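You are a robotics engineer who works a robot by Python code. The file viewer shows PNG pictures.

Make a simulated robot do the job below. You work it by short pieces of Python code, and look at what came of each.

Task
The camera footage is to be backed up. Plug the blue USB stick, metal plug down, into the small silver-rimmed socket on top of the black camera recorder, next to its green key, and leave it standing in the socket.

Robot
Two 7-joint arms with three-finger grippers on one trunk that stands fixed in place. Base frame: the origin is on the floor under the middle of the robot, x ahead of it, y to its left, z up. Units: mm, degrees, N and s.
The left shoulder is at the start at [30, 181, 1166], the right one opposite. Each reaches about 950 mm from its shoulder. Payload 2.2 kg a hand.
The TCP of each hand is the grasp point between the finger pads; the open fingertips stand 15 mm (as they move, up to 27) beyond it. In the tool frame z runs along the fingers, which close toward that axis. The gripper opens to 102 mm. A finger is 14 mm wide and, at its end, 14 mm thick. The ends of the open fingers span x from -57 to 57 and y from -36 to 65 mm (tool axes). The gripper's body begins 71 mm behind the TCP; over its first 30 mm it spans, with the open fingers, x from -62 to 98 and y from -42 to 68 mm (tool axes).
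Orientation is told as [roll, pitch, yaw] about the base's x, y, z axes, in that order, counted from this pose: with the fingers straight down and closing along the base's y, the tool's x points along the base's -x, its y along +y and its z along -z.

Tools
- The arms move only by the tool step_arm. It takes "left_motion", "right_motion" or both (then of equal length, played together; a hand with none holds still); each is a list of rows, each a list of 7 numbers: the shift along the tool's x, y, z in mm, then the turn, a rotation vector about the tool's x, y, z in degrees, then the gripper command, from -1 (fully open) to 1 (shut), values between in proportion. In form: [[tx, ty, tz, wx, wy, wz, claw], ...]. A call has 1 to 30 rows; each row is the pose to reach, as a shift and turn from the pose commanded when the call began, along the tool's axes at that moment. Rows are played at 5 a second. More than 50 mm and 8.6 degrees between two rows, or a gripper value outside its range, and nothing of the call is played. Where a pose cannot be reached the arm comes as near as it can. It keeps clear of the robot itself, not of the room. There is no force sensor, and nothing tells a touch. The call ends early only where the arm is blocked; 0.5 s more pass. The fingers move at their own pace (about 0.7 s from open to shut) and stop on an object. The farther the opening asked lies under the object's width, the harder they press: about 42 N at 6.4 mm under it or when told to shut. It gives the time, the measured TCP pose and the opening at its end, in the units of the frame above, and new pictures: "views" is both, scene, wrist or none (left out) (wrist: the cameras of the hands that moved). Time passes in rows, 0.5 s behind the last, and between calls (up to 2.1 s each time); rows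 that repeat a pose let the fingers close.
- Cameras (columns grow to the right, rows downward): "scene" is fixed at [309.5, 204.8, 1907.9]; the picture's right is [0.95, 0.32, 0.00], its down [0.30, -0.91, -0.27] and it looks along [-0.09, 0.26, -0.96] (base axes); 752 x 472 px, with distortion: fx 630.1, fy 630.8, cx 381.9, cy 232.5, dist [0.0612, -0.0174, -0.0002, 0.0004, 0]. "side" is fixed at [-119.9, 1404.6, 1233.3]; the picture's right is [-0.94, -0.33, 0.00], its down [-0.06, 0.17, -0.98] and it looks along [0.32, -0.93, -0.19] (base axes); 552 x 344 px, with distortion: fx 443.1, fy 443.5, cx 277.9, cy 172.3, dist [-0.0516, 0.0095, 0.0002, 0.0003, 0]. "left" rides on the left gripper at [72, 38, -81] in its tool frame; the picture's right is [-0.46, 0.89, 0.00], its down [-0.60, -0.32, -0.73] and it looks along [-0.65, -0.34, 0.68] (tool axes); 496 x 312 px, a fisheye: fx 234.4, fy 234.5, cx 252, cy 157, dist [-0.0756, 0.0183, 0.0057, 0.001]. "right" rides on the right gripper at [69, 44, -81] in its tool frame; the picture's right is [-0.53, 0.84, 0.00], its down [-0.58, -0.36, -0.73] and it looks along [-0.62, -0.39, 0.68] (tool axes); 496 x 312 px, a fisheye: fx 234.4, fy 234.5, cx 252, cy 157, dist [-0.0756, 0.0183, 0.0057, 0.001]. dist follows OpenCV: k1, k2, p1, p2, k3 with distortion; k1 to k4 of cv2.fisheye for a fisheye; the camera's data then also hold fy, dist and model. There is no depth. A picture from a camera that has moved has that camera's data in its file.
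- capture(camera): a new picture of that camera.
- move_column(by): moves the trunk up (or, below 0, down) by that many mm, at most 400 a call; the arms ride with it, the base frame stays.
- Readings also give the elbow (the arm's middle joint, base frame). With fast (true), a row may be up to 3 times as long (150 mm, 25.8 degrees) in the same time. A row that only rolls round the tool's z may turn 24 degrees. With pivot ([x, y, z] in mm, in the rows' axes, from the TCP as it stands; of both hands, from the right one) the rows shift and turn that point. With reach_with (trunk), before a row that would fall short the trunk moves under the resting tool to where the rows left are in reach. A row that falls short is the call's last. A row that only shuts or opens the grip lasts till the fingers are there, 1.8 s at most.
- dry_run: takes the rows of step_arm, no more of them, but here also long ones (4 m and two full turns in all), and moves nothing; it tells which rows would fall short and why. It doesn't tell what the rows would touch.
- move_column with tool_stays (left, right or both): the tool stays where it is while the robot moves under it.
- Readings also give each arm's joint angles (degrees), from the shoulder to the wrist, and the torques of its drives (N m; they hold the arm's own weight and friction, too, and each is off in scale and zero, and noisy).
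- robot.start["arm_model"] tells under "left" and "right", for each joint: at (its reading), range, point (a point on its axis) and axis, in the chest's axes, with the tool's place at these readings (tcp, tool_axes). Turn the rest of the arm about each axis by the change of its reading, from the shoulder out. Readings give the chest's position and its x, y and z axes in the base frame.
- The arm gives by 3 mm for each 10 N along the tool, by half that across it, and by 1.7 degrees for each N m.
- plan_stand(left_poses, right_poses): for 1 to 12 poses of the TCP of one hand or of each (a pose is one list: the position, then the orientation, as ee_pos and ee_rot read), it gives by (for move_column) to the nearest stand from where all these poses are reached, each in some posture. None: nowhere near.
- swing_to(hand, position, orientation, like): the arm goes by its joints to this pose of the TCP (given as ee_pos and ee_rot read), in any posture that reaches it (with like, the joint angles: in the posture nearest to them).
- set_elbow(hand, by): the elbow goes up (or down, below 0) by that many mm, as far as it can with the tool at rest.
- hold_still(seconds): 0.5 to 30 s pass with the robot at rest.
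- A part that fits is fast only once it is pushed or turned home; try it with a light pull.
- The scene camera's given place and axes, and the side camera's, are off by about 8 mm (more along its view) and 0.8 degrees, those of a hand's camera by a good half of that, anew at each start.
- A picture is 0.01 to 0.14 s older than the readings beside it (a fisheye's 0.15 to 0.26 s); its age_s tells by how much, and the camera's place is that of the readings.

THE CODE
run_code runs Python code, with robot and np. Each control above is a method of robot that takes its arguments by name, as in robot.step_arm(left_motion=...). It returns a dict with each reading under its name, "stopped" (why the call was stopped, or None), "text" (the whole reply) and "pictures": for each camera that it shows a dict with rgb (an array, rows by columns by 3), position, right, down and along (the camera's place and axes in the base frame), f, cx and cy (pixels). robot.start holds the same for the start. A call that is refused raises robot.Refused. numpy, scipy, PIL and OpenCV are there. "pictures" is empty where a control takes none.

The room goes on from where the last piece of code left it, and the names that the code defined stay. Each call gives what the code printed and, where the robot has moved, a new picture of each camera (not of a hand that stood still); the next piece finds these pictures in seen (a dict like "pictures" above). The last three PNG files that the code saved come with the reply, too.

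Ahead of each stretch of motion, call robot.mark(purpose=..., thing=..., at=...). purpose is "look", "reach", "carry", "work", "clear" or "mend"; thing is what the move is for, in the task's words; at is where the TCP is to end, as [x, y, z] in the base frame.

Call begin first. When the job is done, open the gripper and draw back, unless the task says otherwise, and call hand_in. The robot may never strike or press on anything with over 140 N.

Request:
begin()

```text
The code runs in /workdir/runs/start0.
time_s: 0.0
left_ee_pos: [166.7, 588.6, 1213.8]
left_ee_rot: [-0.1, 0.1, 0.0]
left_finger_gap: 99.9
left_joint angles: [65.0, -16.8, 12.1, 95.8, -8.8, 70.8, -63.4]
left_joint torques: [-1.4, -13.08, -17.44, -12.17, 0.08, -0.04, 0.05]
left_elbow: [17.2, 281.6, 1522.4]
right_ee_pos: [593.4, 8.8, 1202.6]
right_ee_rot: [0.0, 0.1, 0.1]
right_finger_gap: 99.7
right_joint angles: [-25.6, 42.3, -0.3, 65.1, -18.2, 82.1, 29.6]
right_joint torques: [-9.68, -19.62, -13.58, -10.25, -0.12, 0.35, -0.12]
right_elbow: [282.1, -154.2, 1444.2]
trunk travel left (down, up): [-250.0, 290.0]
chest position: [2.7, 1.7, 1164.4]
chest axes: [[1.0, 0.0004, -0.0023], [-0.0004, 1.0, -0.0016], [0.0023, 0.0016, 1.0]]
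at 0 s; pictures: scene, right, left, side
```

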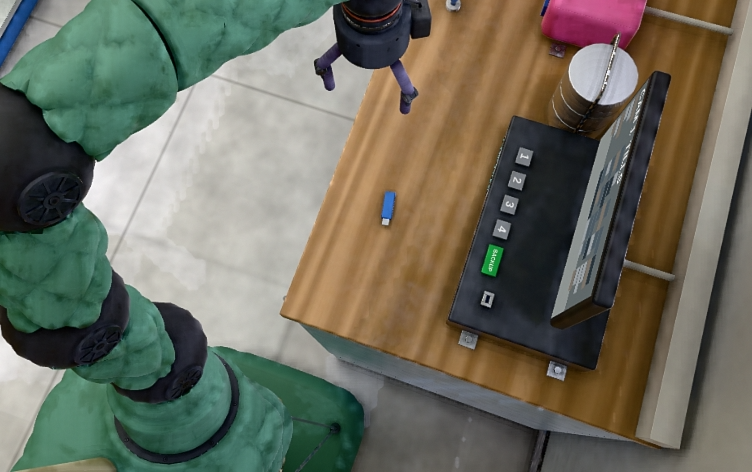

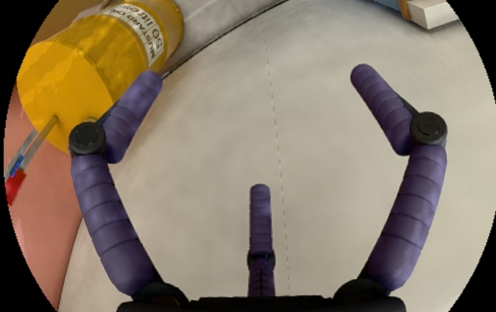

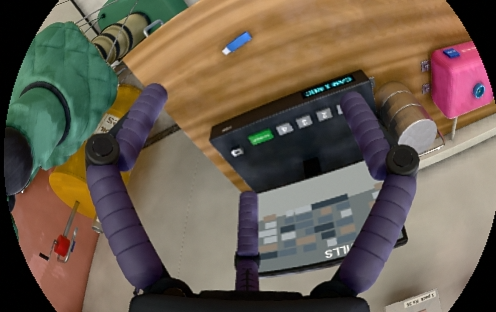

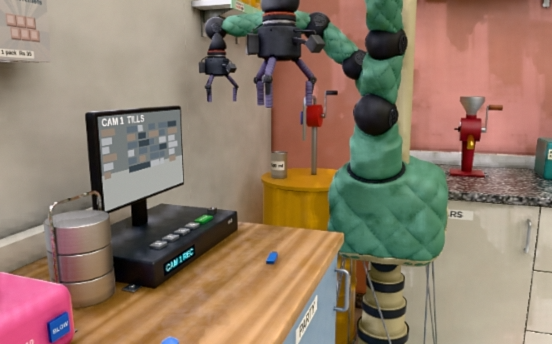

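```python
import cv2, json
from PIL import Image
S=robot.start
print(S.keys())
for k,v in S.items():
    if k not in('pictures',): print(k, v if k!='text' else '')
for c,p in S['pictures'].items():
    print(c,{k:(v if k!='rgb' else v.shape) for k,v in p.items()})
def crop(img,box,sc,name):
    im=Image.fromarray(np.asarray(img).astype(np.uint8)).crop(box); im=im.resize((im.width*sc,im.height*sc),Image.BICUBIC); im.save(name)
P=S['pictures']
crop(P['scene']['rgb'],(360,170,540,350),6,'a.png')
crop(P['left']['rgb'],(190,10,370,190),6,'b.png')
crop(P['side']['rgb'],(130,180,310,300),6,'c.png')
```

```text
dict_keys(['stopped', 'text', 'time_s', 'left_ee_pos', 'left_ee_rot', 'left_finger_gap', 'left_joint angles', 'left_joint torques', 'left_elbow', 'right_ee_pos', 'right_ee_rot', 'right_finger_gap', 'right_joint angles', 'right_joint torques', 'right_elbow', 'trunk travel left (down, up)', 'chest position', 'chest axes', 'pictures', 'arm_model'])
stopped None
text 
time_s 0.0
left_ee_pos [166.7, 588.6, 1213.8]
left_ee_rot [-0.1, 0.1, 0.0]
left_finger_gap 99.9
left_joint angles [65.0, -16.8, 12.1, 95.8, -8.8, 70.8, -63.4]
left_joint torques [-1.4, -13.08, -17.44, -12.17, 0.08, -0.04, 0.05]
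left_elbow [17.2, 281.6, 1522.4]
right_ee_pos [593.4, 8.8, 1202.6]
right_ee_rot [0.0, 0.1, 0.1]
right_finger_gap 99.7
right_joint angles [-25.6, 42.3, -0.3, 65.1, -18.2, 82.1, 29.6]
right_joint torques [-9.68, -19.62, -13.58, -10.25, -0.12, 0.35, -0.12]
right_elbow [282.1, -154.2, 1444.2]
trunk travel left (down, up) [-250.0, 290.0]
chest position [2.7, 1.7, 1164.4]
chest axes [[1.0, 0.0004, -0.0023], [-0.0004, 1.0, -0.0016], [0.0023, 0.0016, 1.0]]
arm_model {'left': {'at': [64.96, -16.84, 12.07, 95.83, -8.79, 70.79, -63.41], 'range': [[-129.0, 129.0], [-84.0, 118.0], [-26.0, 95.0], [2.0, 147.0], [-164.0, 164.0], [-115.0, 115.0], [-172.0, 172.0]], 'point': [[27.7, 122.2, -155.7], [27.3, 179.4, 1.7], [4.0, 194.4, 186.8], [13.0, 278.1, 358.3], [60.1, 385.2, 357.8], [159.7, 583.8, 281.2], [159.9, 584.0, 211.2]], 'axis': [[-0.0021, 0.3414, 0.9399], [-0.9057, 0.3978, -0.1466], [-0.9057, 0.3978, -0.1466], [-0.9057, 0.3978, -0.1466], [-0.4239, -0.8452, 0.3257], [-0.8942, 0.4476, -0.0021], [-0.0035, -0.0022, 1.0]], 'slides': [False, False, False, False, False, False, False], 'tcp': [160.5, 584.3, 52.7], 'tool_axes': [[-1.0, 0.0001, -0.0035], [0.0001, 1.0, 0.0022], [0.0035, 0.0022, -1.0]]}, 'right': {'at': [-25.62, 42.32, -0.27, 65.1, -18.17, 82.14, 29.55], 'range': [[-129.0, 129.0], [-84.0, 118.0], [-26.0, 95.0], [2.0, 147.0], [-164.0, 164.0], [-115.0, 115.0], [-172.0, 172.0]], 'point': [[27.7, -125.4, -156.1], [27.3, -183.1, 1.1], [140.6, -179.6, 150.1], [278.9, -156.3, 279.9], [384.2, -110.2, 301.0], [586.8, 4.8, 269.8], [587.0, 5.0, 199.8]], 'axis': [[0.0021, 0.3444, -0.9388], [-0.433, 0.8466, 0.3096], [-0.433, 0.8466, 0.3096], [-0.433, 0.8466, 0.3096], [0.8619, 0.4894, -0.1326], [-0.4937, 0.8696, 0.0005], [0.0035, 0.0025, -1.0]], 'slides': [False, False, False, False, False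, False, False], 'tcp': [587.6, 5.4, 41.3], 'tool_axes': [[-1.0, -0.0006, -0.0035], [-0.0006, 1.0, 0.0025], [0.0035, 0.0025, -1.0]]}}
scene {'position': array([ 309.5,  204.8, 1907.9]), 'right': array([0.9487, 0.3161, 0.    ]), 'down': array([ 0.304 , -0.9124, -0.2742]), 'along': array([-0.0867,  0.2601, -0.9617]), 'f': 630.1, 'cx': 381.9, 'cy': 232.5, 'fy': 630.8, 'dist': array([ 0.0612, -0.0174, -0.0002,  0.0004,  0.    ]), 'model': 'radial', 'age_s': 0.037, 'rgb': (472, 752, 3)}
right {'position': array([ 524. ,   53.5, 1284.2]), 'right': array([ 5.338e-01,  8.456e-01, -8.000e-04]), 'down': array([ 0.5786, -0.3645,  0.7297]), 'along': array([ 0.6167, -0.3899, -0.6838]), 'f': 234.4, 'cx': 252.0, 'cy': 157.0, 'fy': 234.5, 'dist': array([-0.0756,  0.0183,  0.0057,  0.001 ]), 'model': 'fisheye', 'age_s': 0.258, 'rgb': (312, 496, 3)}
left {'position': array([  92.4,  626.3, 1294.1]), 'right': array([ 0.4634,  0.8862, -0.0022]), 'down': array([ 0.6056, -0.3149,  0.7309]), 'along': array([ 0.647 , -0.34  , -0.6825]), 'f': 234.4, 'cx': 252.0, 'cy': 157.0, 'fy': 234.5, 'dist': array([-0.0756,  0.0183,  0.0057,  0.001 ]), 'model': 'fisheye', 'age_s': 0.211, 'rgb': (312, 496, 3)}
side {'position': array([-119.9, 1404.6, 1233.3]), 'right': array([-0.9449, -0.3273,  0.    ]), 'down': array([-0.0606,  0.1749, -0.9827]), 'along': array([ 0.3217, -0.9286, -0.1851]), 'f': 443.1, 'cx': 277.9, 'cy': 172.3, 'fy': 443.5, 'dist': array([-0.0516,  0.0095,  0.0002,  0.0003,  0.    ]), 'model': 'radial', 'age_s': 0.037, 'rgb': (344, 552, 3)}
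at 0 s; pictures: a.png, b.png, c.png
```

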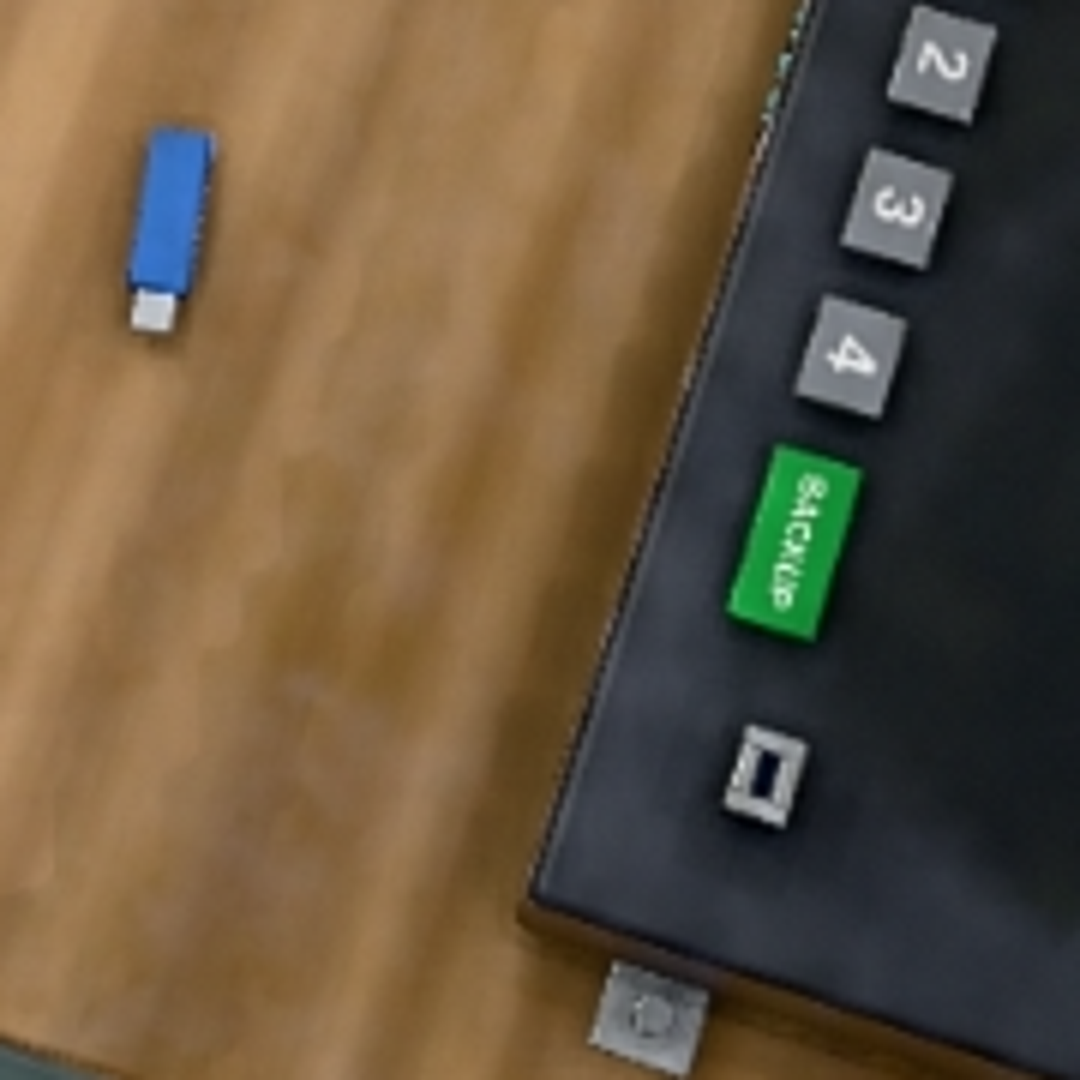

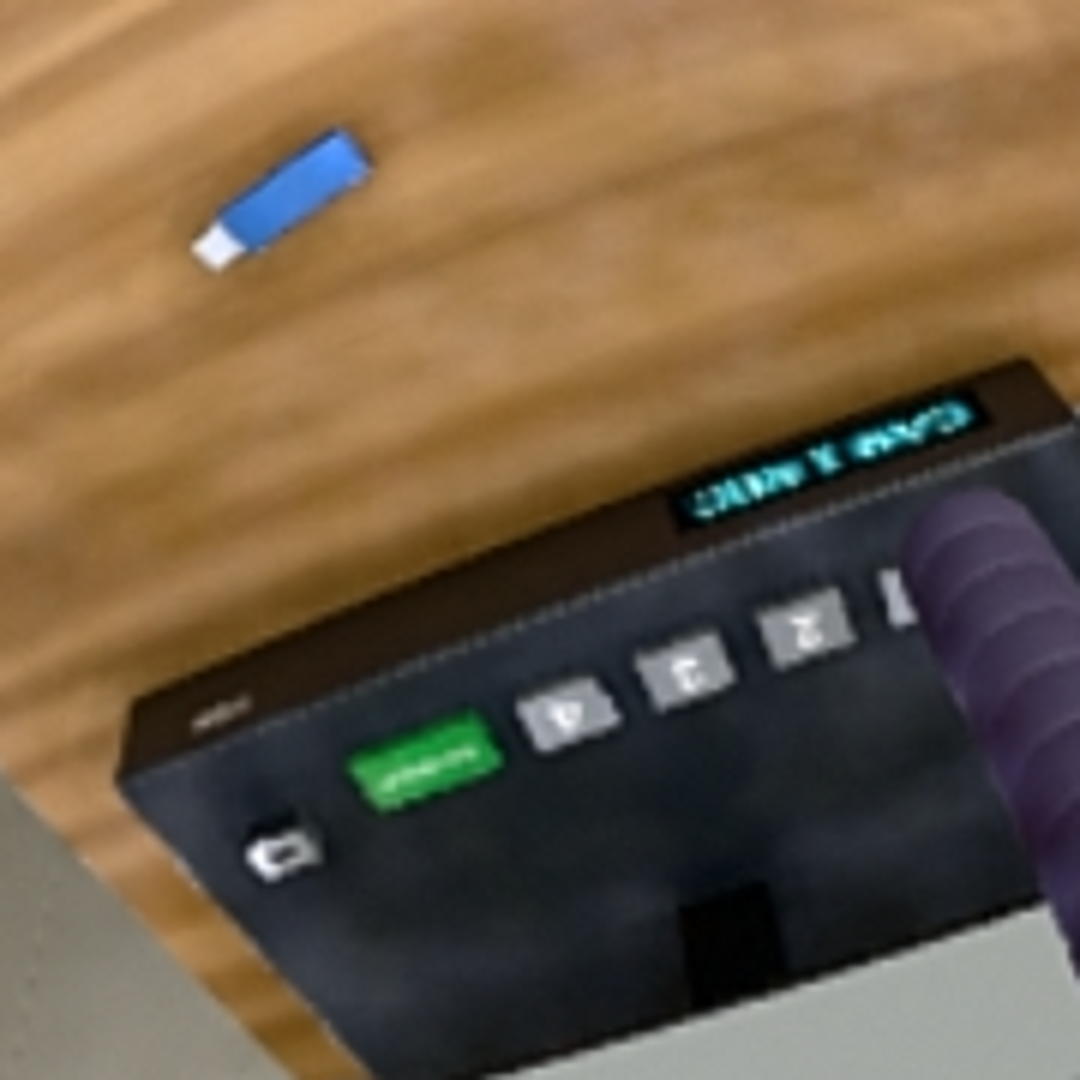

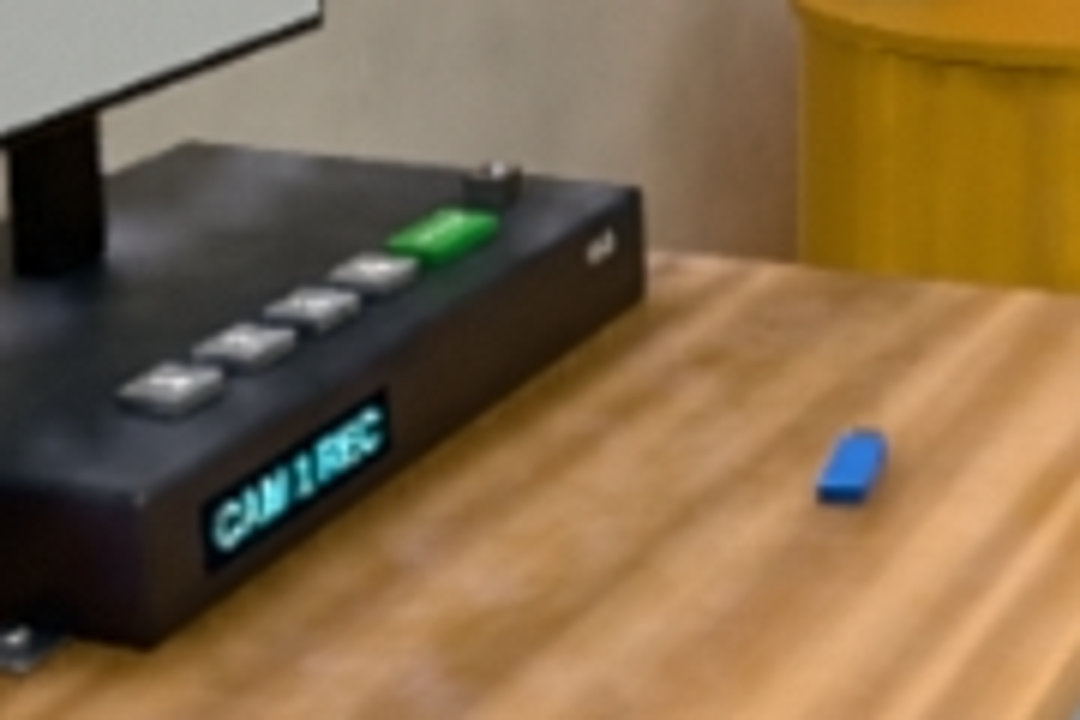

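```python
from scipy.spatial.transform import Rotation as Rot
from scipy.optimize import least_squares
np.set_printoptions(precision=2,suppress=True,linewidth=160)
def Kof(p): return np.array([[p['f'],0,p['cx']],[0,p.get('fy',p['f']),p['cy']],[0,0,1.]])
def Rc(p): return np.array([p['right'],p['down'],p['along']]).T
def ray(p,uv):
    uv=np.array(uv,float).reshape(1,1,2)
    if p['model']=='fisheye': n=cv2.fisheye.undistortPoints(uv,Kof(p),np.array(p['dist'],float).reshape(4,1))
    else: n=cv2.undistortPoints(uv,Kof(p),np.array(p['dist'],float))
    d=Rc(p)@np.array([*n.ravel(),1]); return np.array(p['position'],float),d/np.linalg.norm(d)
def proj(p,X):
    X=np.atleast_2d(np.array(X,float)); c=(X-p['position'])@np.linalg.inv(Rc(p)).T
    if p['model']=='fisheye':
        r=np.hypot(c[:,0],c[:,1]); th=np.arctan2(r,c[:,2]); k=p['dist']
        td=th*(1+k[0]*th**2+k[1]*th**4+k[2]*th**6+k[3]*th**8); s=td/np.maximum(r,1e-9)
        return np.c_[p['f']*c[:,0]*s+p['cx'],p['fy']*c[:,1]*s+p['cy']]
    return cv2.projectPoints(c.reshape(-1,1,3),np.zeros(3),np.zeros(3),Kof(p),np.array(p['dist'],float))[0].reshape(-1,2)
def tri(obs):
    A=np.zeros((3,3));b=np.zeros(3);rs=[]
    for p,uv in obs:
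        o,d=ray(p,uv);M=np.eye(3)-np.outer(d,d);A+=M;b+=M@o;rs.append((o,M))
    X=np.linalg.solve(A,b); return X,[round(float(np.linalg.norm(M@(X-o))),1) for o,M in rs]
def onz(p,uv,z):
    o,d=ray(p,uv); return o+d*(z-o[2])/d[2]
def un(o,sc,uv): return ((uv[0]+.5)/sc-.5+o[0],(uv[1]+.5)/sc-.5+o[1])
sc=lambda u,v:(P['scene'],un((360,170),6,(u,v)))
lf=lambda u,v:(P['left'],un((190,10),6,(u,v)))
sd=lambda u,v:(P['side'],un((130,180),6,(u,v)))
pts={'sock':[sc(767,775),lf(285,855),sd(492,172)],
'green':[sc(796,542),lf(428,765),sd(443,228)],
'k4':[sc(852,355),lf(567,716),sd(374,266)],
'k3':[sc(898,207),lf(688,672),sd(312,302)],
'k2':[sc(943,64),lf(806,628),sd(245,341)],
'corner_top':[sc(533,893),lf(118,778),sd(640,188)],
'stick_back':[sc(182,130),lf(355,152),sd(842,487)],
'stick_front':[sc(157,289),lf(233,236),sd(866,432)],
'plug_tip':[sc(150,331),lf(203,260)],
}
for k,o in pts.items():
    print(k,*tri(o),' s+l',*tri(o[:2]))
```

```text
sock [407.9  419.51 930.29] [3.9, 3.2, 5.3]  s+l [412.2  420.28 925.28] [0.1, 0.1]
green [397.79 483.69 924.04] [4.9, 3.6, 6.0]  s+l [403.14 485.14 916.99] [0.4, 0.4]
k4 [398.24 537.8  924.54] [4.7, 2.8, 5.6]  s+l [403.22 539.64 918.63] [0.5, 0.5]
k3 [398.85 582.73 923.89] [4.8, 3.0, 5.7]  s+l [404.15 585.16 917.48] [0.2, 0.2]
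k2 [399.5  626.96 922.93] [4.9, 2.8, 5.5]  s+l [405.   630.04 915.94] [0.3, 0.3]
corner_top [359.14 374.05 914.01] [4.7, 4.3, 5.8]  s+l [363.67 374.21 905.78] [0.7, 0.7]
stick_back [199.42 560.09 869.12] [6.1, 2.3, 8.0]  s+l [203.65 561.9  863.98] [1.7, 1.7]
stick_front [207.33 511.98 870.88] [6.6, 2.6, 8.0]  s+l [211.7  513.54 863.41] [1.9, 1.9]
plug_tip [214.   500.78 864.25] [1.7, 1.7]  s+l [214.   500.78 864.25] [1.7, 1.7]
at 0 s; pictures: none, as the robot has not moved
```

```python
R0=np.diag([-1.,1,-1])
def R_of(rot): return Rot.from_euler('xyz',rot,degrees=True).as_matrix()@R0
def rot_of(R): return Rot.from_matrix(R@R0.T).as_euler('xyz',degrees=True)
Rl=R_of(S['left_ee_rot']); pl=np.array(S['left_ee_pos'])
print('cam in tool',Rl.T@(P['left']['position']-pl), Rl.T@Rc(P['left']))
crop(P['left']['rgb'],(60,60,440,312),3,'a.png')
crop(P['side']['rgb'],(190,0,340,120),7,'b.png')
crop(P['scene']['rgb'],(290,0,450,130),7,'c.png')
def toolR(z,p,phi):
    # tool z along z; tool direction at angle phi (in tool xy) along p
    z=np.array(z,float);z/=np.linalg.norm(z);p=np.array(p,float);p=p-z*(p@z);p/=np.linalg.norm(p)
    q=np.cross(z,p);c,s=np.cos(np.radians(phi)),np.sin(np.radians(phi))
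    return np.array([c*p-s*q,s*p+c*q,z]).T
for phi in (0,60,120,180,240,300):
    Rg=toolR([0,0,-1],[.17,-.98,0],phi);Ri=toolR([1,0,0],[0,0,-1],phi)
    poses=[[207,537,885,*rot_of(Rg)],[388,420,990,*rot_of(Ri)],[388,420,950,*rot_of(Ri)]]
    poses=[[float(x) for x in p] for p in poses]
    for h in('left','right'):
        try:
            r=robot.plan_stand(**{h+'_poses':poses}); print(phi,h,rot_of(Rg),rot_of(Ri),r['text'])
        except Exception as e: print(phi,h,e)
```

```text
cam in tool [ 74.44  37.56 -80.24] [[-0.46 -0.6  -0.65]
 [ 0.89 -0.32 -0.34]
 [-0.   -0.73  0.68]]
solution.py:74: UserWarning: Gimbal lock detected. Setting third angle to zero since it is not possible to uniquely determine all angles.
0 left [ 0.    0.   99.84] [  0. -90.   0.] by: 0.0
0 right [ 0.    0.   99.84] [  0. -90.   0.] by: None
60 left [  0.     0.   159.84] [-90. -30.  90.] by: 0.0
60 right [  0.     0.   159.84] [-90. -30.  90.] by: None
120 left [   0.      0.   -140.16] [-90.  30.  90.] by: 0.0
120 right [   0.      0.   -140.16] [-90.  30.  90.] by: None
180 left [  0.     0.   -80.16] [180.  90.   0.] by: 0.0
180 right [  0.     0.   -80.16] [180.  90.   0.] by: None
240 left [  0.     0.   -20.16] [ 90.  30. -90.] by: 0.0
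240 right [  0.     0.   -20.16] [ 90.  30. -90.] by: None
300 left [ 0.    0.   39.84] [ 90. -30. -90.] by: 0.0
300 right [ 0.    0.   39.84] [ 90. -30. -90.] by: None
at 0 s; pictures: scene, side, a.png, b.png, c.png
```

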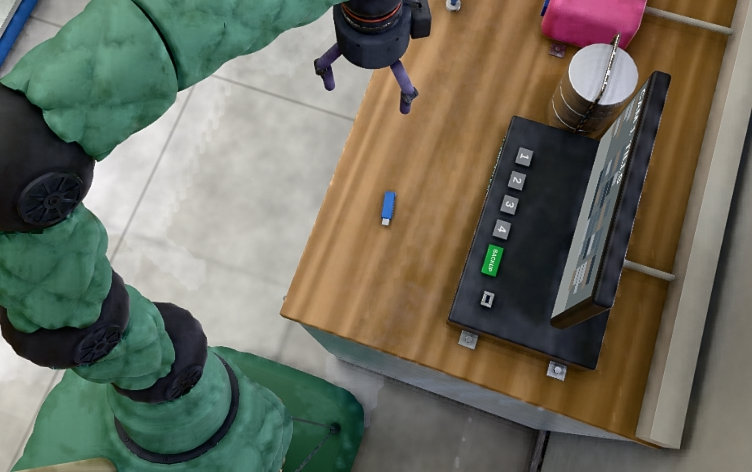

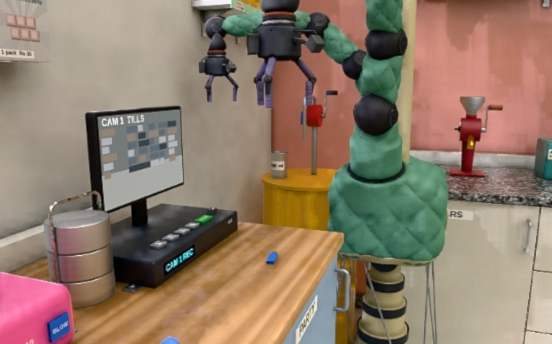

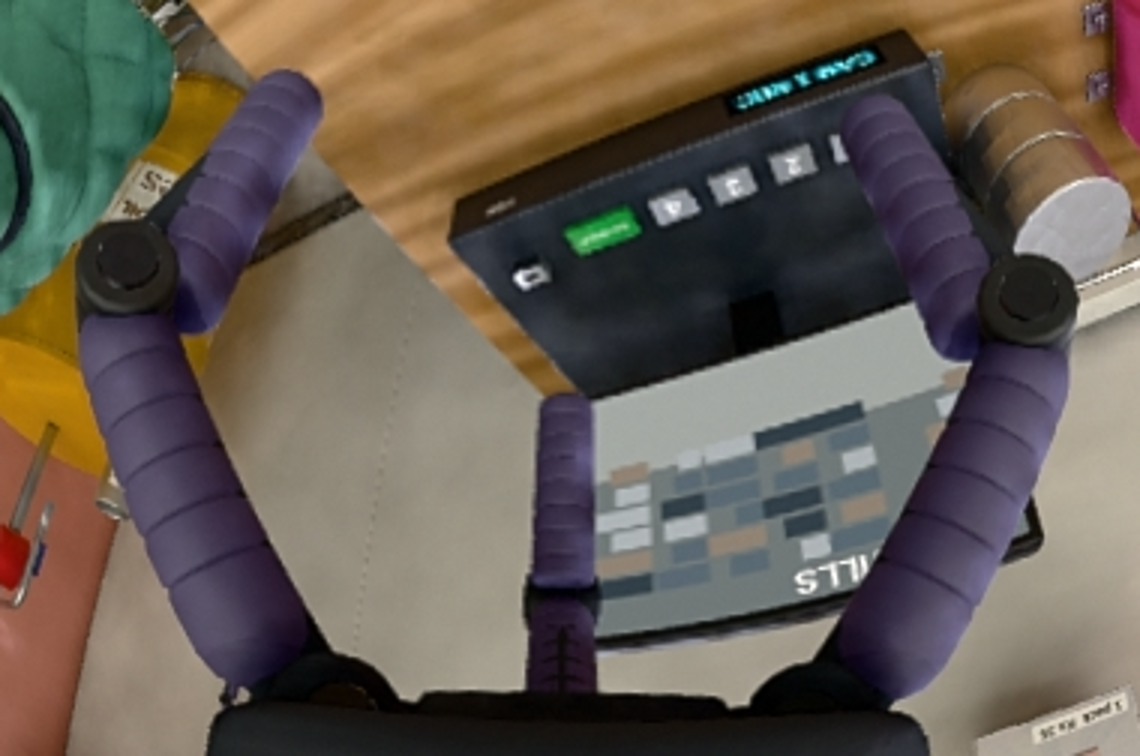

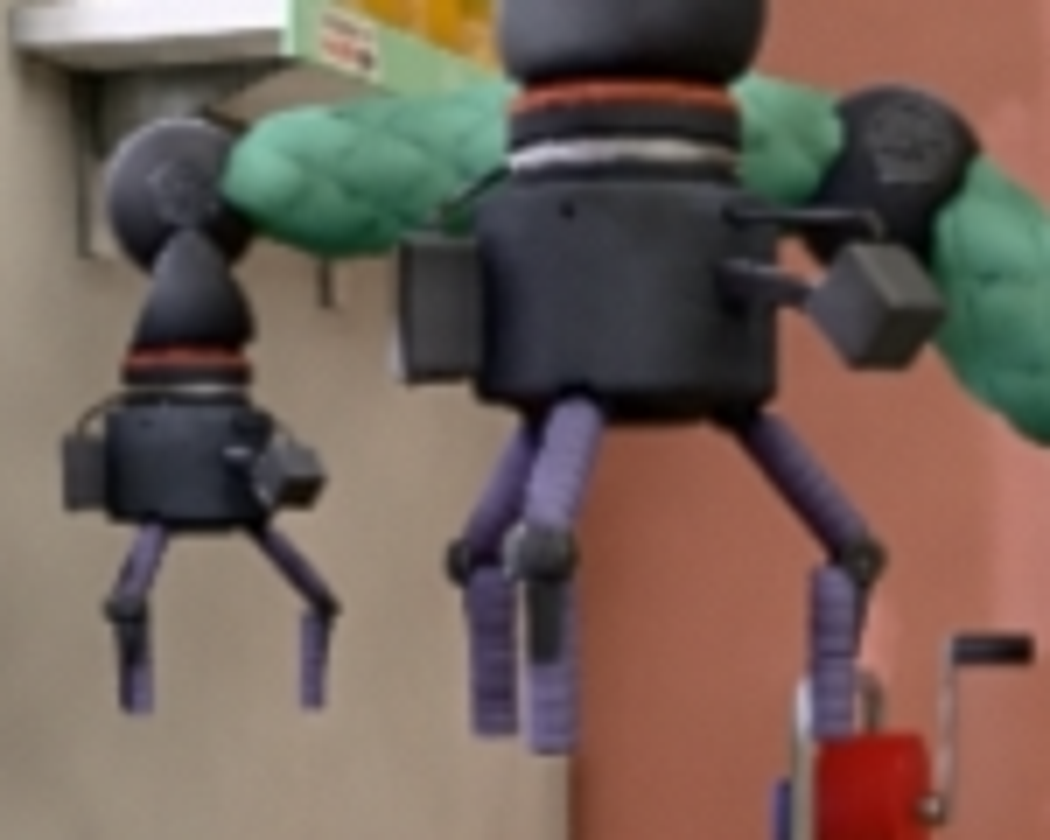

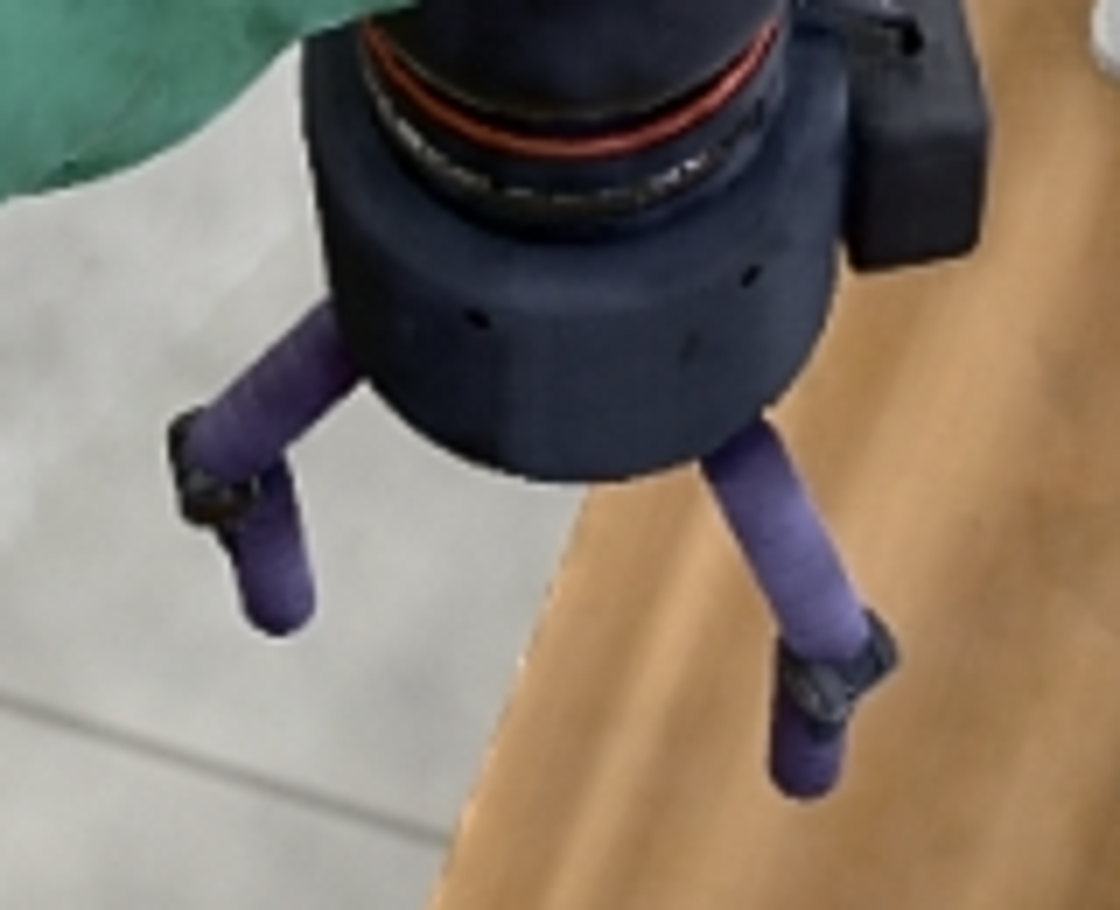

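```python
def row(p0,Ra,p1,Rb,claw):
    return [float(x) for x in (*(Ra.T@(np.array(p1,float)-p0)),*Rot.from_matrix(Ra.T@Rb).as_rotvec(degrees=True),claw)]
for phi in (180,240,300):
    Rg=toolR([0,0,-1],[.17,-.98,0],phi);Ri=toolR([1,0,0],[0,0,-1],phi)
    rows=[row(pl,Rl,[207,537,980],Rg,0),row(pl,Rl,[207,537,885],Rg,0),row(pl,Rl,[207,537,960],Rg,0),row(pl,Rl,[370,420,1010],Ri,0),row(pl,Rl,[388,420,945],Ri,0)]
    r=robot.dry_run(left_motion=rows); print(phi,r['text'])
# finger geometry from left picture
camT=dict(P['left']); camT['position']=np.array([72,38,-81.]); A=Rl.T@Rc(P['left']); camT['right'],camT['down'],camT['along']=A.T
def onplane(p,uv,p0,n):
    o,d=ray(p,uv); return o+d*((np.array(p0)-o)@n)/(d@n)
u3=lambda u,v:un((60,60),3,(u,v))
for nm,ang,pp in (('A',90,[(1030,297),(810,735)]),('B',-30,[(127,262),(335,735)])):
    e=np.array([np.cos(np.radians(ang)),np.sin(np.radians(ang)),0]);n=np.cross(e,[0,0,1]); n*=np.sign(n@camT['position'])
    for q in pp:
        X=onplane(camT,u3(*q),n*9,n); print(nm,X@e,X[2])
def cyl(c0,c1,r,n=24):
    c0=np.array(c0,float);c1=np.array(c1,float);a=(c1-c0)/np.linalg.norm(c1-c0);u=np.cross(a,[1,.1,.2]);u/=np.linalg.norm(u);v=np.cross(a,u)
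    t=np.linspace(0,2*np.pi,n,endpoint=False);ring=r*(np.outer(np.cos(t),u)+np.outer(np.sin(t),v))
    return np.vstack([c0+(c1-c0)*s+ring for s in np.linspace(0,1,5)])
def draw_hull(im,p,X,scl,col,o=(0,0),fill=False):
    uv=(proj(p,X)-np.array(o)+.5)*scl-.5; h=cv2.convexHull((uv*16).astype(np.int32))
    if fill: cv2.fillPoly(im,[h],col,cv2.LINE_AA,4)
    else: cv2.polylines(im,[h],True,col,1,cv2.LINE_AA,4)
def up(img,scl,box=None):
    im=Image.fromarray(np.asarray(img).astype(np.uint8))
    if box: im=im.crop(box)
    return np.array(im.resize((im.width*scl,im.height*scl),Image.BICUBIC))
im=up(P['left']['rgb'],3)
ef=[np.array([np.cos(np.radians(a)),np.sin(np.radians(a)),0]) for a in (90,-30,210)]
Z=np.array([0,0,1.])
for e in ef: draw_hull(im,camT,cyl(e*57+Z*15,e*57-Z*28,7),3,(255,255,0))
Image.fromarray(im).save('a.png')
def box(c,ax,h):
    return np.array([np.array(c)+sum(s[i]*h[i]*ax[i] for i in range(3)) for s in [(a,b,d) for a in(-1,1) for b in(-1,1) for d in(-1,1)]])
outs=[]
for phi,single in ((180,0),(240,1),(300,2)):
    im=np.full((312*2,496*2,3),200,np.uint8)
    p=np.array([np.cos(np.radians(phi)),np.sin(np.radians(phi)),0]);w=ef[single];c=w*5.3+Z*22+p*2
    draw_hull(im,camT,box(c+p*48,[p,w,Z],[7,12,9]),2,(90,90,90),fill=True)
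    draw_hull(im,camT,box(c+p*30,[p,w,Z],[6,6,2.2]),2,(255,255,255),fill=True)
    draw_hull(im,camT,box(c,[p,w,Z],[24,9,4.5]),2,(0,80,255),fill=True)
    for e in ef:
        draw_hull(im,camT,cyl(e*21.3+Z*27,e*21.3-Z*16,7),2,(120,0,160))
        draw_hull(im,camT,cyl(e*30-Z*18,e*30-Z*70,8),2,(120,0,160))
    outs.append(im[100:560,300:720])
Image.fromarray(np.hstack(outs)).save('b.png')
```

```text
180 every row is in reach
240 every row is in reach
300 every row is in reach
A 59.793593826364656 -39.100735561919706
A 27.661111145331404 -76.53222486054939
B 60.166703955411265 -38.006121996372826
B 29.07855257797529 -76.84132343307478
at 0 s; pictures: scene, side, a.png, b.png
```

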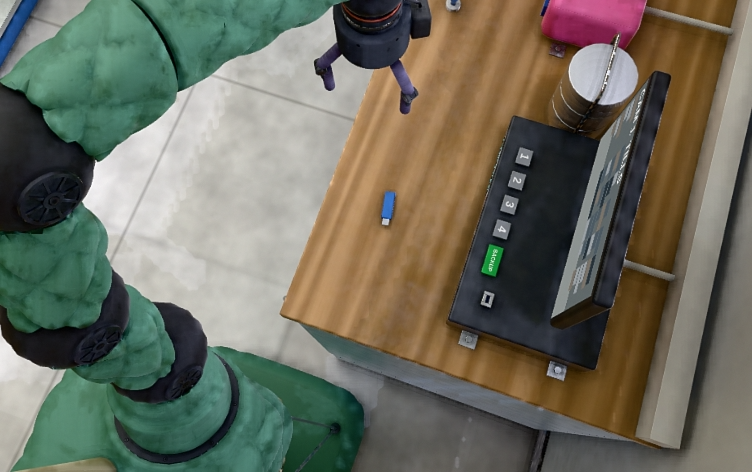

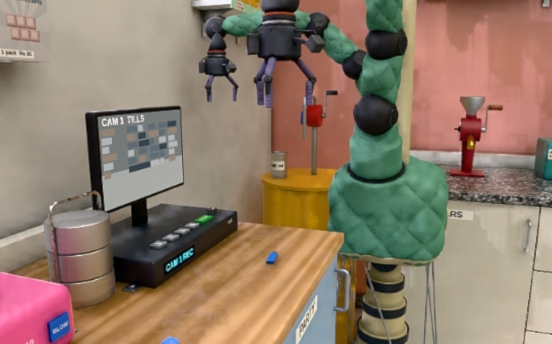

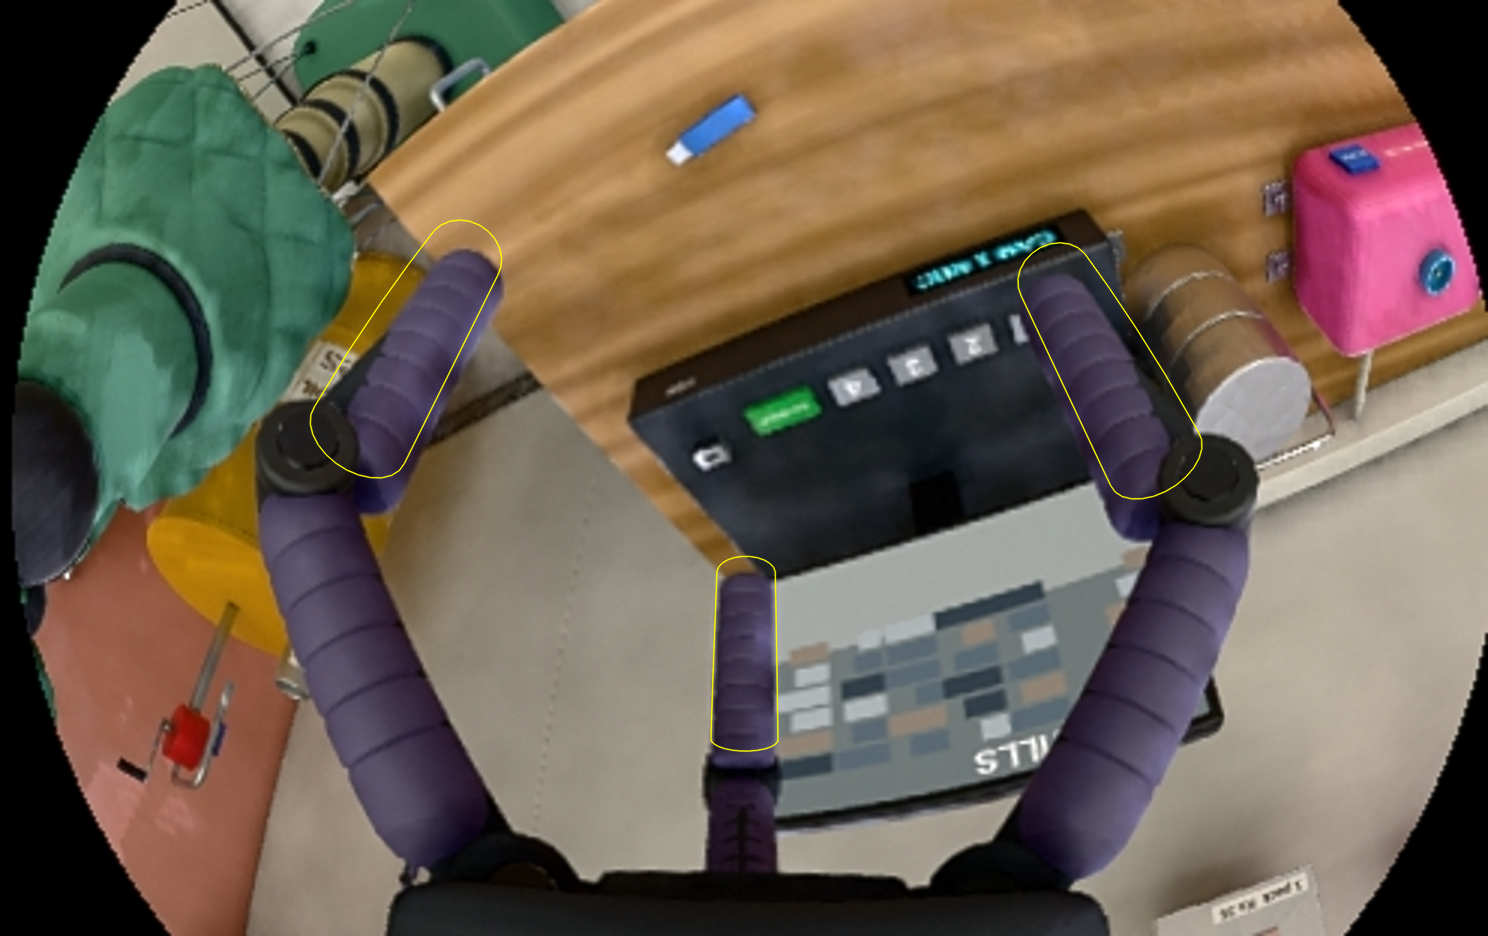

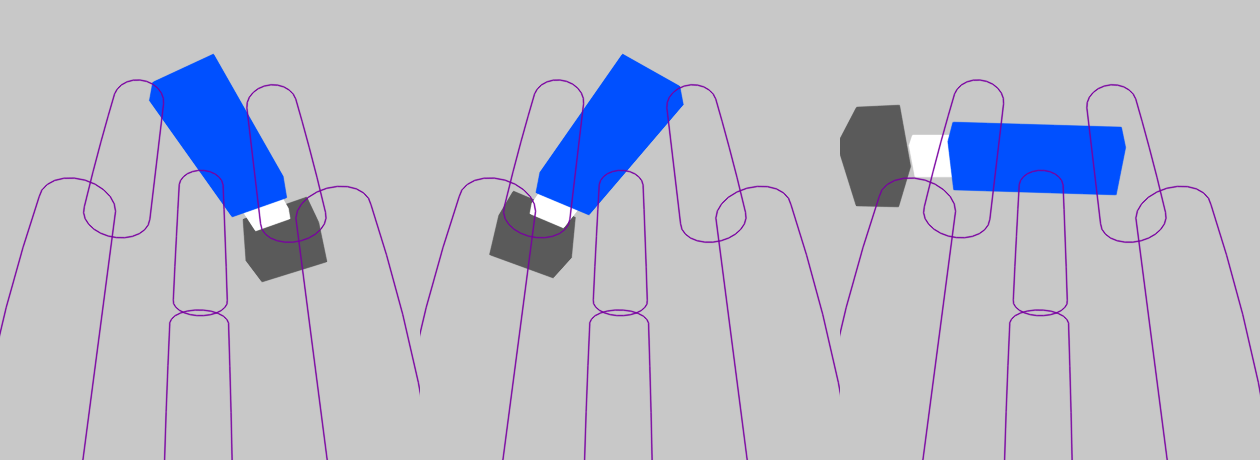

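```python
cmd={'p':pl.copy(),'R':R_of([0,0,0]),'c':-1.0}
LOG=[dict(p=pl.copy(),R=Rl.copy(),gap=S['left_finger_gap'],pic=P['left'],cp=cmd['p'].copy(),cR=cmd['R'].copy(),r=S)]
def claw_of(g): return float(np.clip(1-g/51.,-1,1))
def play(poses,views='both',dry=False,**kw):
    rows=[row(cmd['p'],cmd['R'],p,R,float(c)) for p,R,c in poses]
    if dry: return robot.dry_run(left_motion=rows)
    r=robot.step_arm(left_motion=rows,views=views,**kw)
    cmd['p'],cmd['R'],cmd['c']=np.array(poses[-1][0],float),poses[-1][1].copy(),poses[-1][2]
    p=np.array(r['left_ee_pos']);R=R_of(r['left_ee_rot'])
    LOG.append(dict(p=p,R=R,gap=r['left_finger_gap'],pic=r['pictures'].get('left'),cp=cmd['p'].copy(),cR=cmd['R'].copy(),r=r))
    print('stopped',r['stopped'],'| pos',p,'err',p-cmd['p'],'roterr',Rot.from_matrix(R@cmd['R'].T).as_rotvec(degrees=True),'gap',r['left_finger_gap'])
    print(' joints',r['left_joint angles'],'tq',r['left_joint torques'],'elbow',r['left_elbow'],'chest',r['chest position'])
    return r
def ease(t): return t*t*(3-2*t)
def line(p1,R1,c1,n,p0=None,Ra=None,c0=None,e=ease):
    p0=cmd['p'] if p0 is None else np.array(p0,float);Ra=cmd['R'] if Ra is None else Ra;c0=cmd['c'] if c0 is None else c0
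    w=Rot.from_matrix(Ra.T@R1).as_rotvec()
    return [(p0+(np.array(p1,float)-p0)*s,Ra@Rot.from_rotvec(w*s).as_matrix(),c0+(c1-c0)*s) for s in [e((i+1)/n) for i in range(n)]]
pdir=np.array([.165,-.986,0]);Rg=toolR([0,0,-1],pdir,300)
wdir=Rg@ef[2];print(wdir)
pg=np.array([206.5,537.5,950])-wdir*6-pdir*2
robot.mark(purpose='reach',thing='blue USB stick',at=[float(pg[0]),float(pg[1]),886.])
r=play(line(pg,Rg,claw_of(56),10))
p=LOG[-1]['pic'];print(LOG[-1]['R'].T@(p['position']-LOG[-1]['p']))
Image.fromarray(up(p['rgb'],3)).save('a.png')
```

```text
[0.99 0.17 0.  ]
stopped None | pos [198.1 536.5 951.5] err [-2.15 -1.98  1.5 ] roterr [-0.14  0.01  0.  ] gap 53.6
 joints [63.2, -8.7, 33.1, 107.5, -17.3, 31.2, -10.2] tq [-2.32, -15.15, -18.33, -7.22, 0.1, 0.0, 0.07] elbow [69.1, 368.6, 1459.5] chest [2.8, 1.8, 1164.4]
[ 72.96  40.44 -81.24]
at 4 s; pictures: scene, left, side, a.png
```

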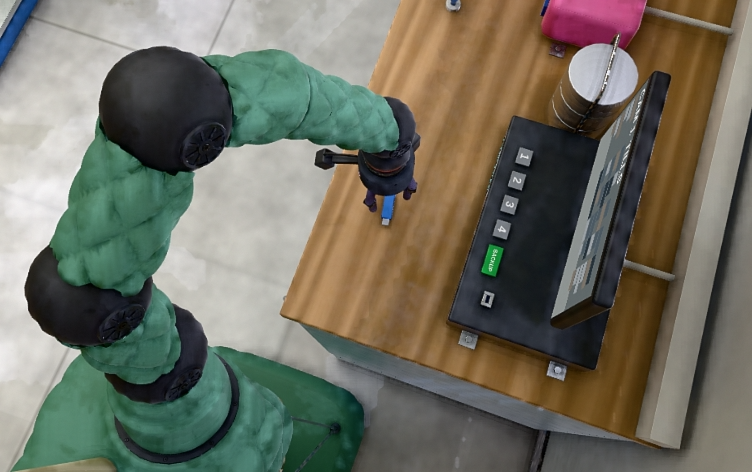

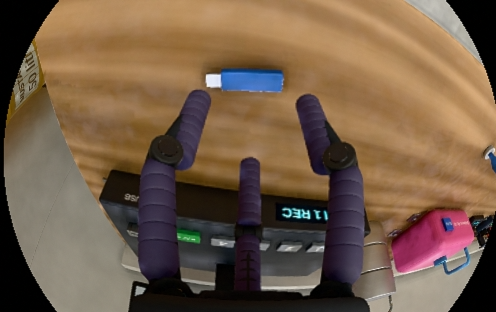

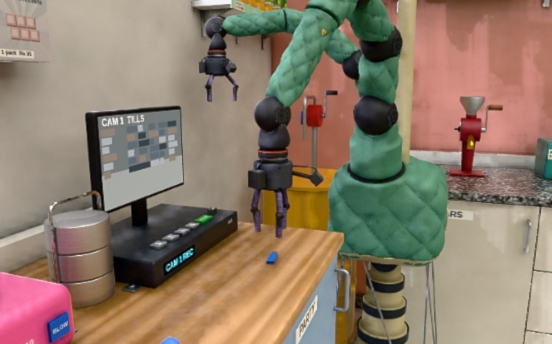

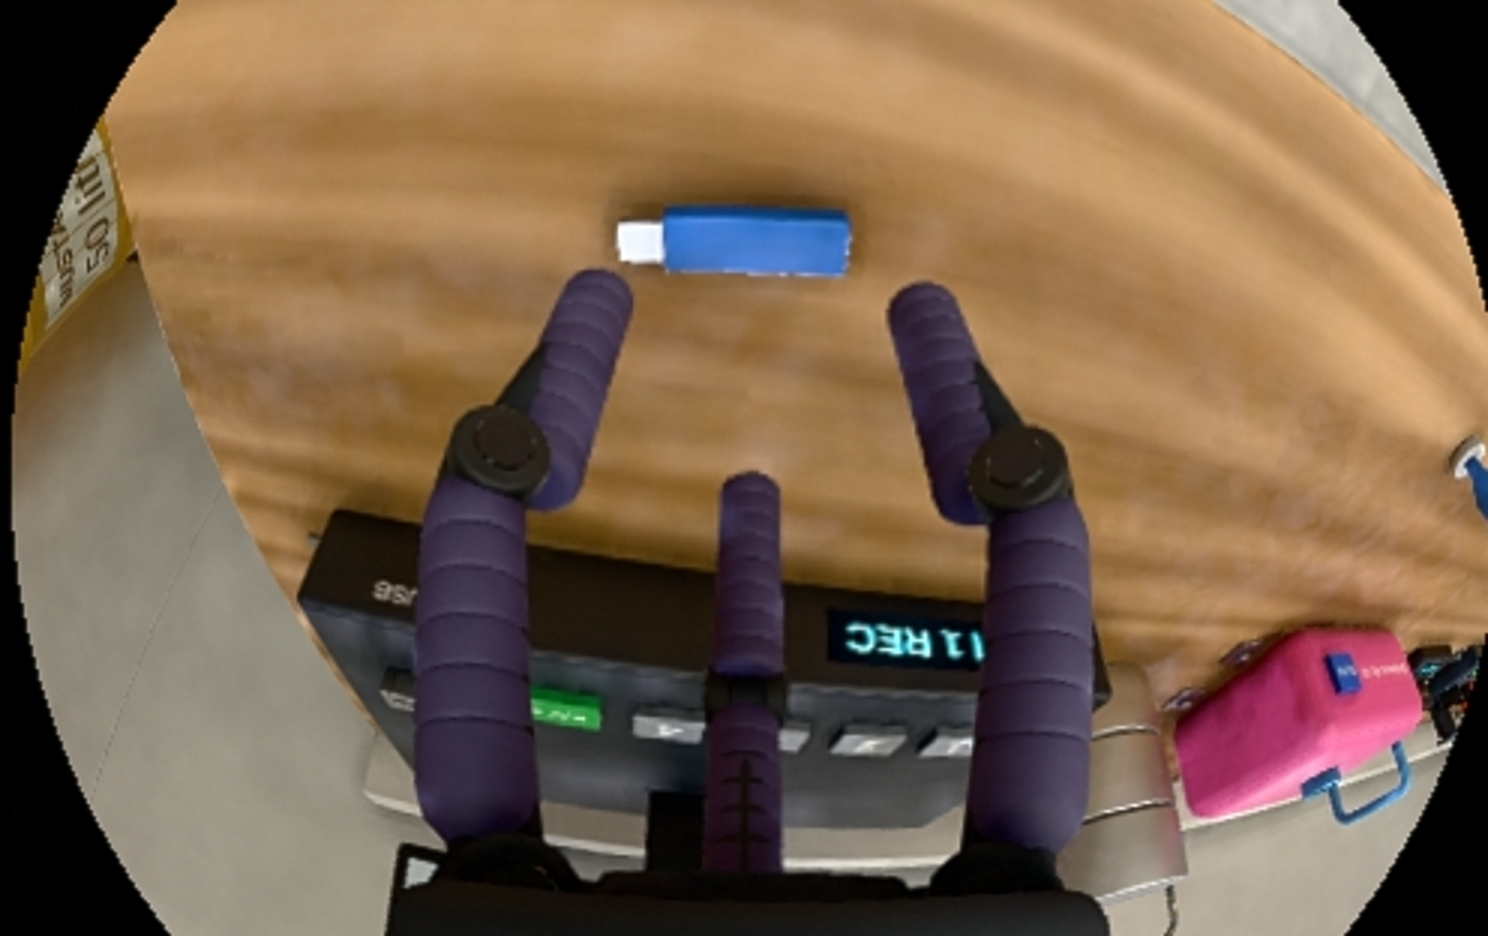

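```python
r=robot.capture(camera='left');print(r['text'])
p1=r['pictures']['left'];print({k:v for k,v in p1.items() if k!='rgb'});print({k:v for k,v in LOG[-1]['pic'].items() if k!='rgb'})
print({k:v for k,v in seen['left'].items() if k!='rgb'})
Image.fromarray(up(p1['rgb'],12,(195,55,295,105))).save('a.png')
Image.fromarray(up(P['left']['rgb'],20,(215,25,260,62))).save('b.png')
Image.fromarray(up(p1['rgb'],5,(90,150,390,270))).save('c.png')
```

```text
taken
{'position': array([ 116.1,  521.5, 1032.8]), 'right': array([-0.21,  0.98, -0.  ]), 'down': array([0.67, 0.14, 0.73]), 'along': array([ 0.71,  0.15, -0.68]), 'f': 234.4, 'cx': 252.0, 'cy': 157.0, 'fy': 234.5, 'dist': array([-0.08,  0.02,  0.01,  0.  ]), 'model': 'fisheye', 'age_s': 0.218}
{'position': array([ 116.1,  521.5, 1032.8]), 'right': array([-0.21,  0.98, -0.  ]), 'down': array([0.67, 0.14, 0.73]), 'along': array([ 0.71,  0.15, -0.68]), 'f': 234.4, 'cx': 252.0, 'cy': 157.0, 'fy': 234.5, 'dist': array([-0.08,  0.02,  0.01,  0.  ]), 'model': 'fisheye', 'age_s': 0.218}
{'position': array([ 116.1,  521.5, 1032.8]), 'right': array([-0.21,  0.98, -0.  ]), 'down': array([0.67, 0.14, 0.73]), 'along': array([ 0.71,  0.15, -0.68]), 'f': 234.4, 'cx': 252.0, 'cy': 157.0, 'fy': 234.5, 'dist': array([-0.08,  0.02,  0.01,  0.  ]), 'model': 'fisheye', 'age_s': 0.218}
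at 4 s; pictures: a.png, b.png, c.png
```

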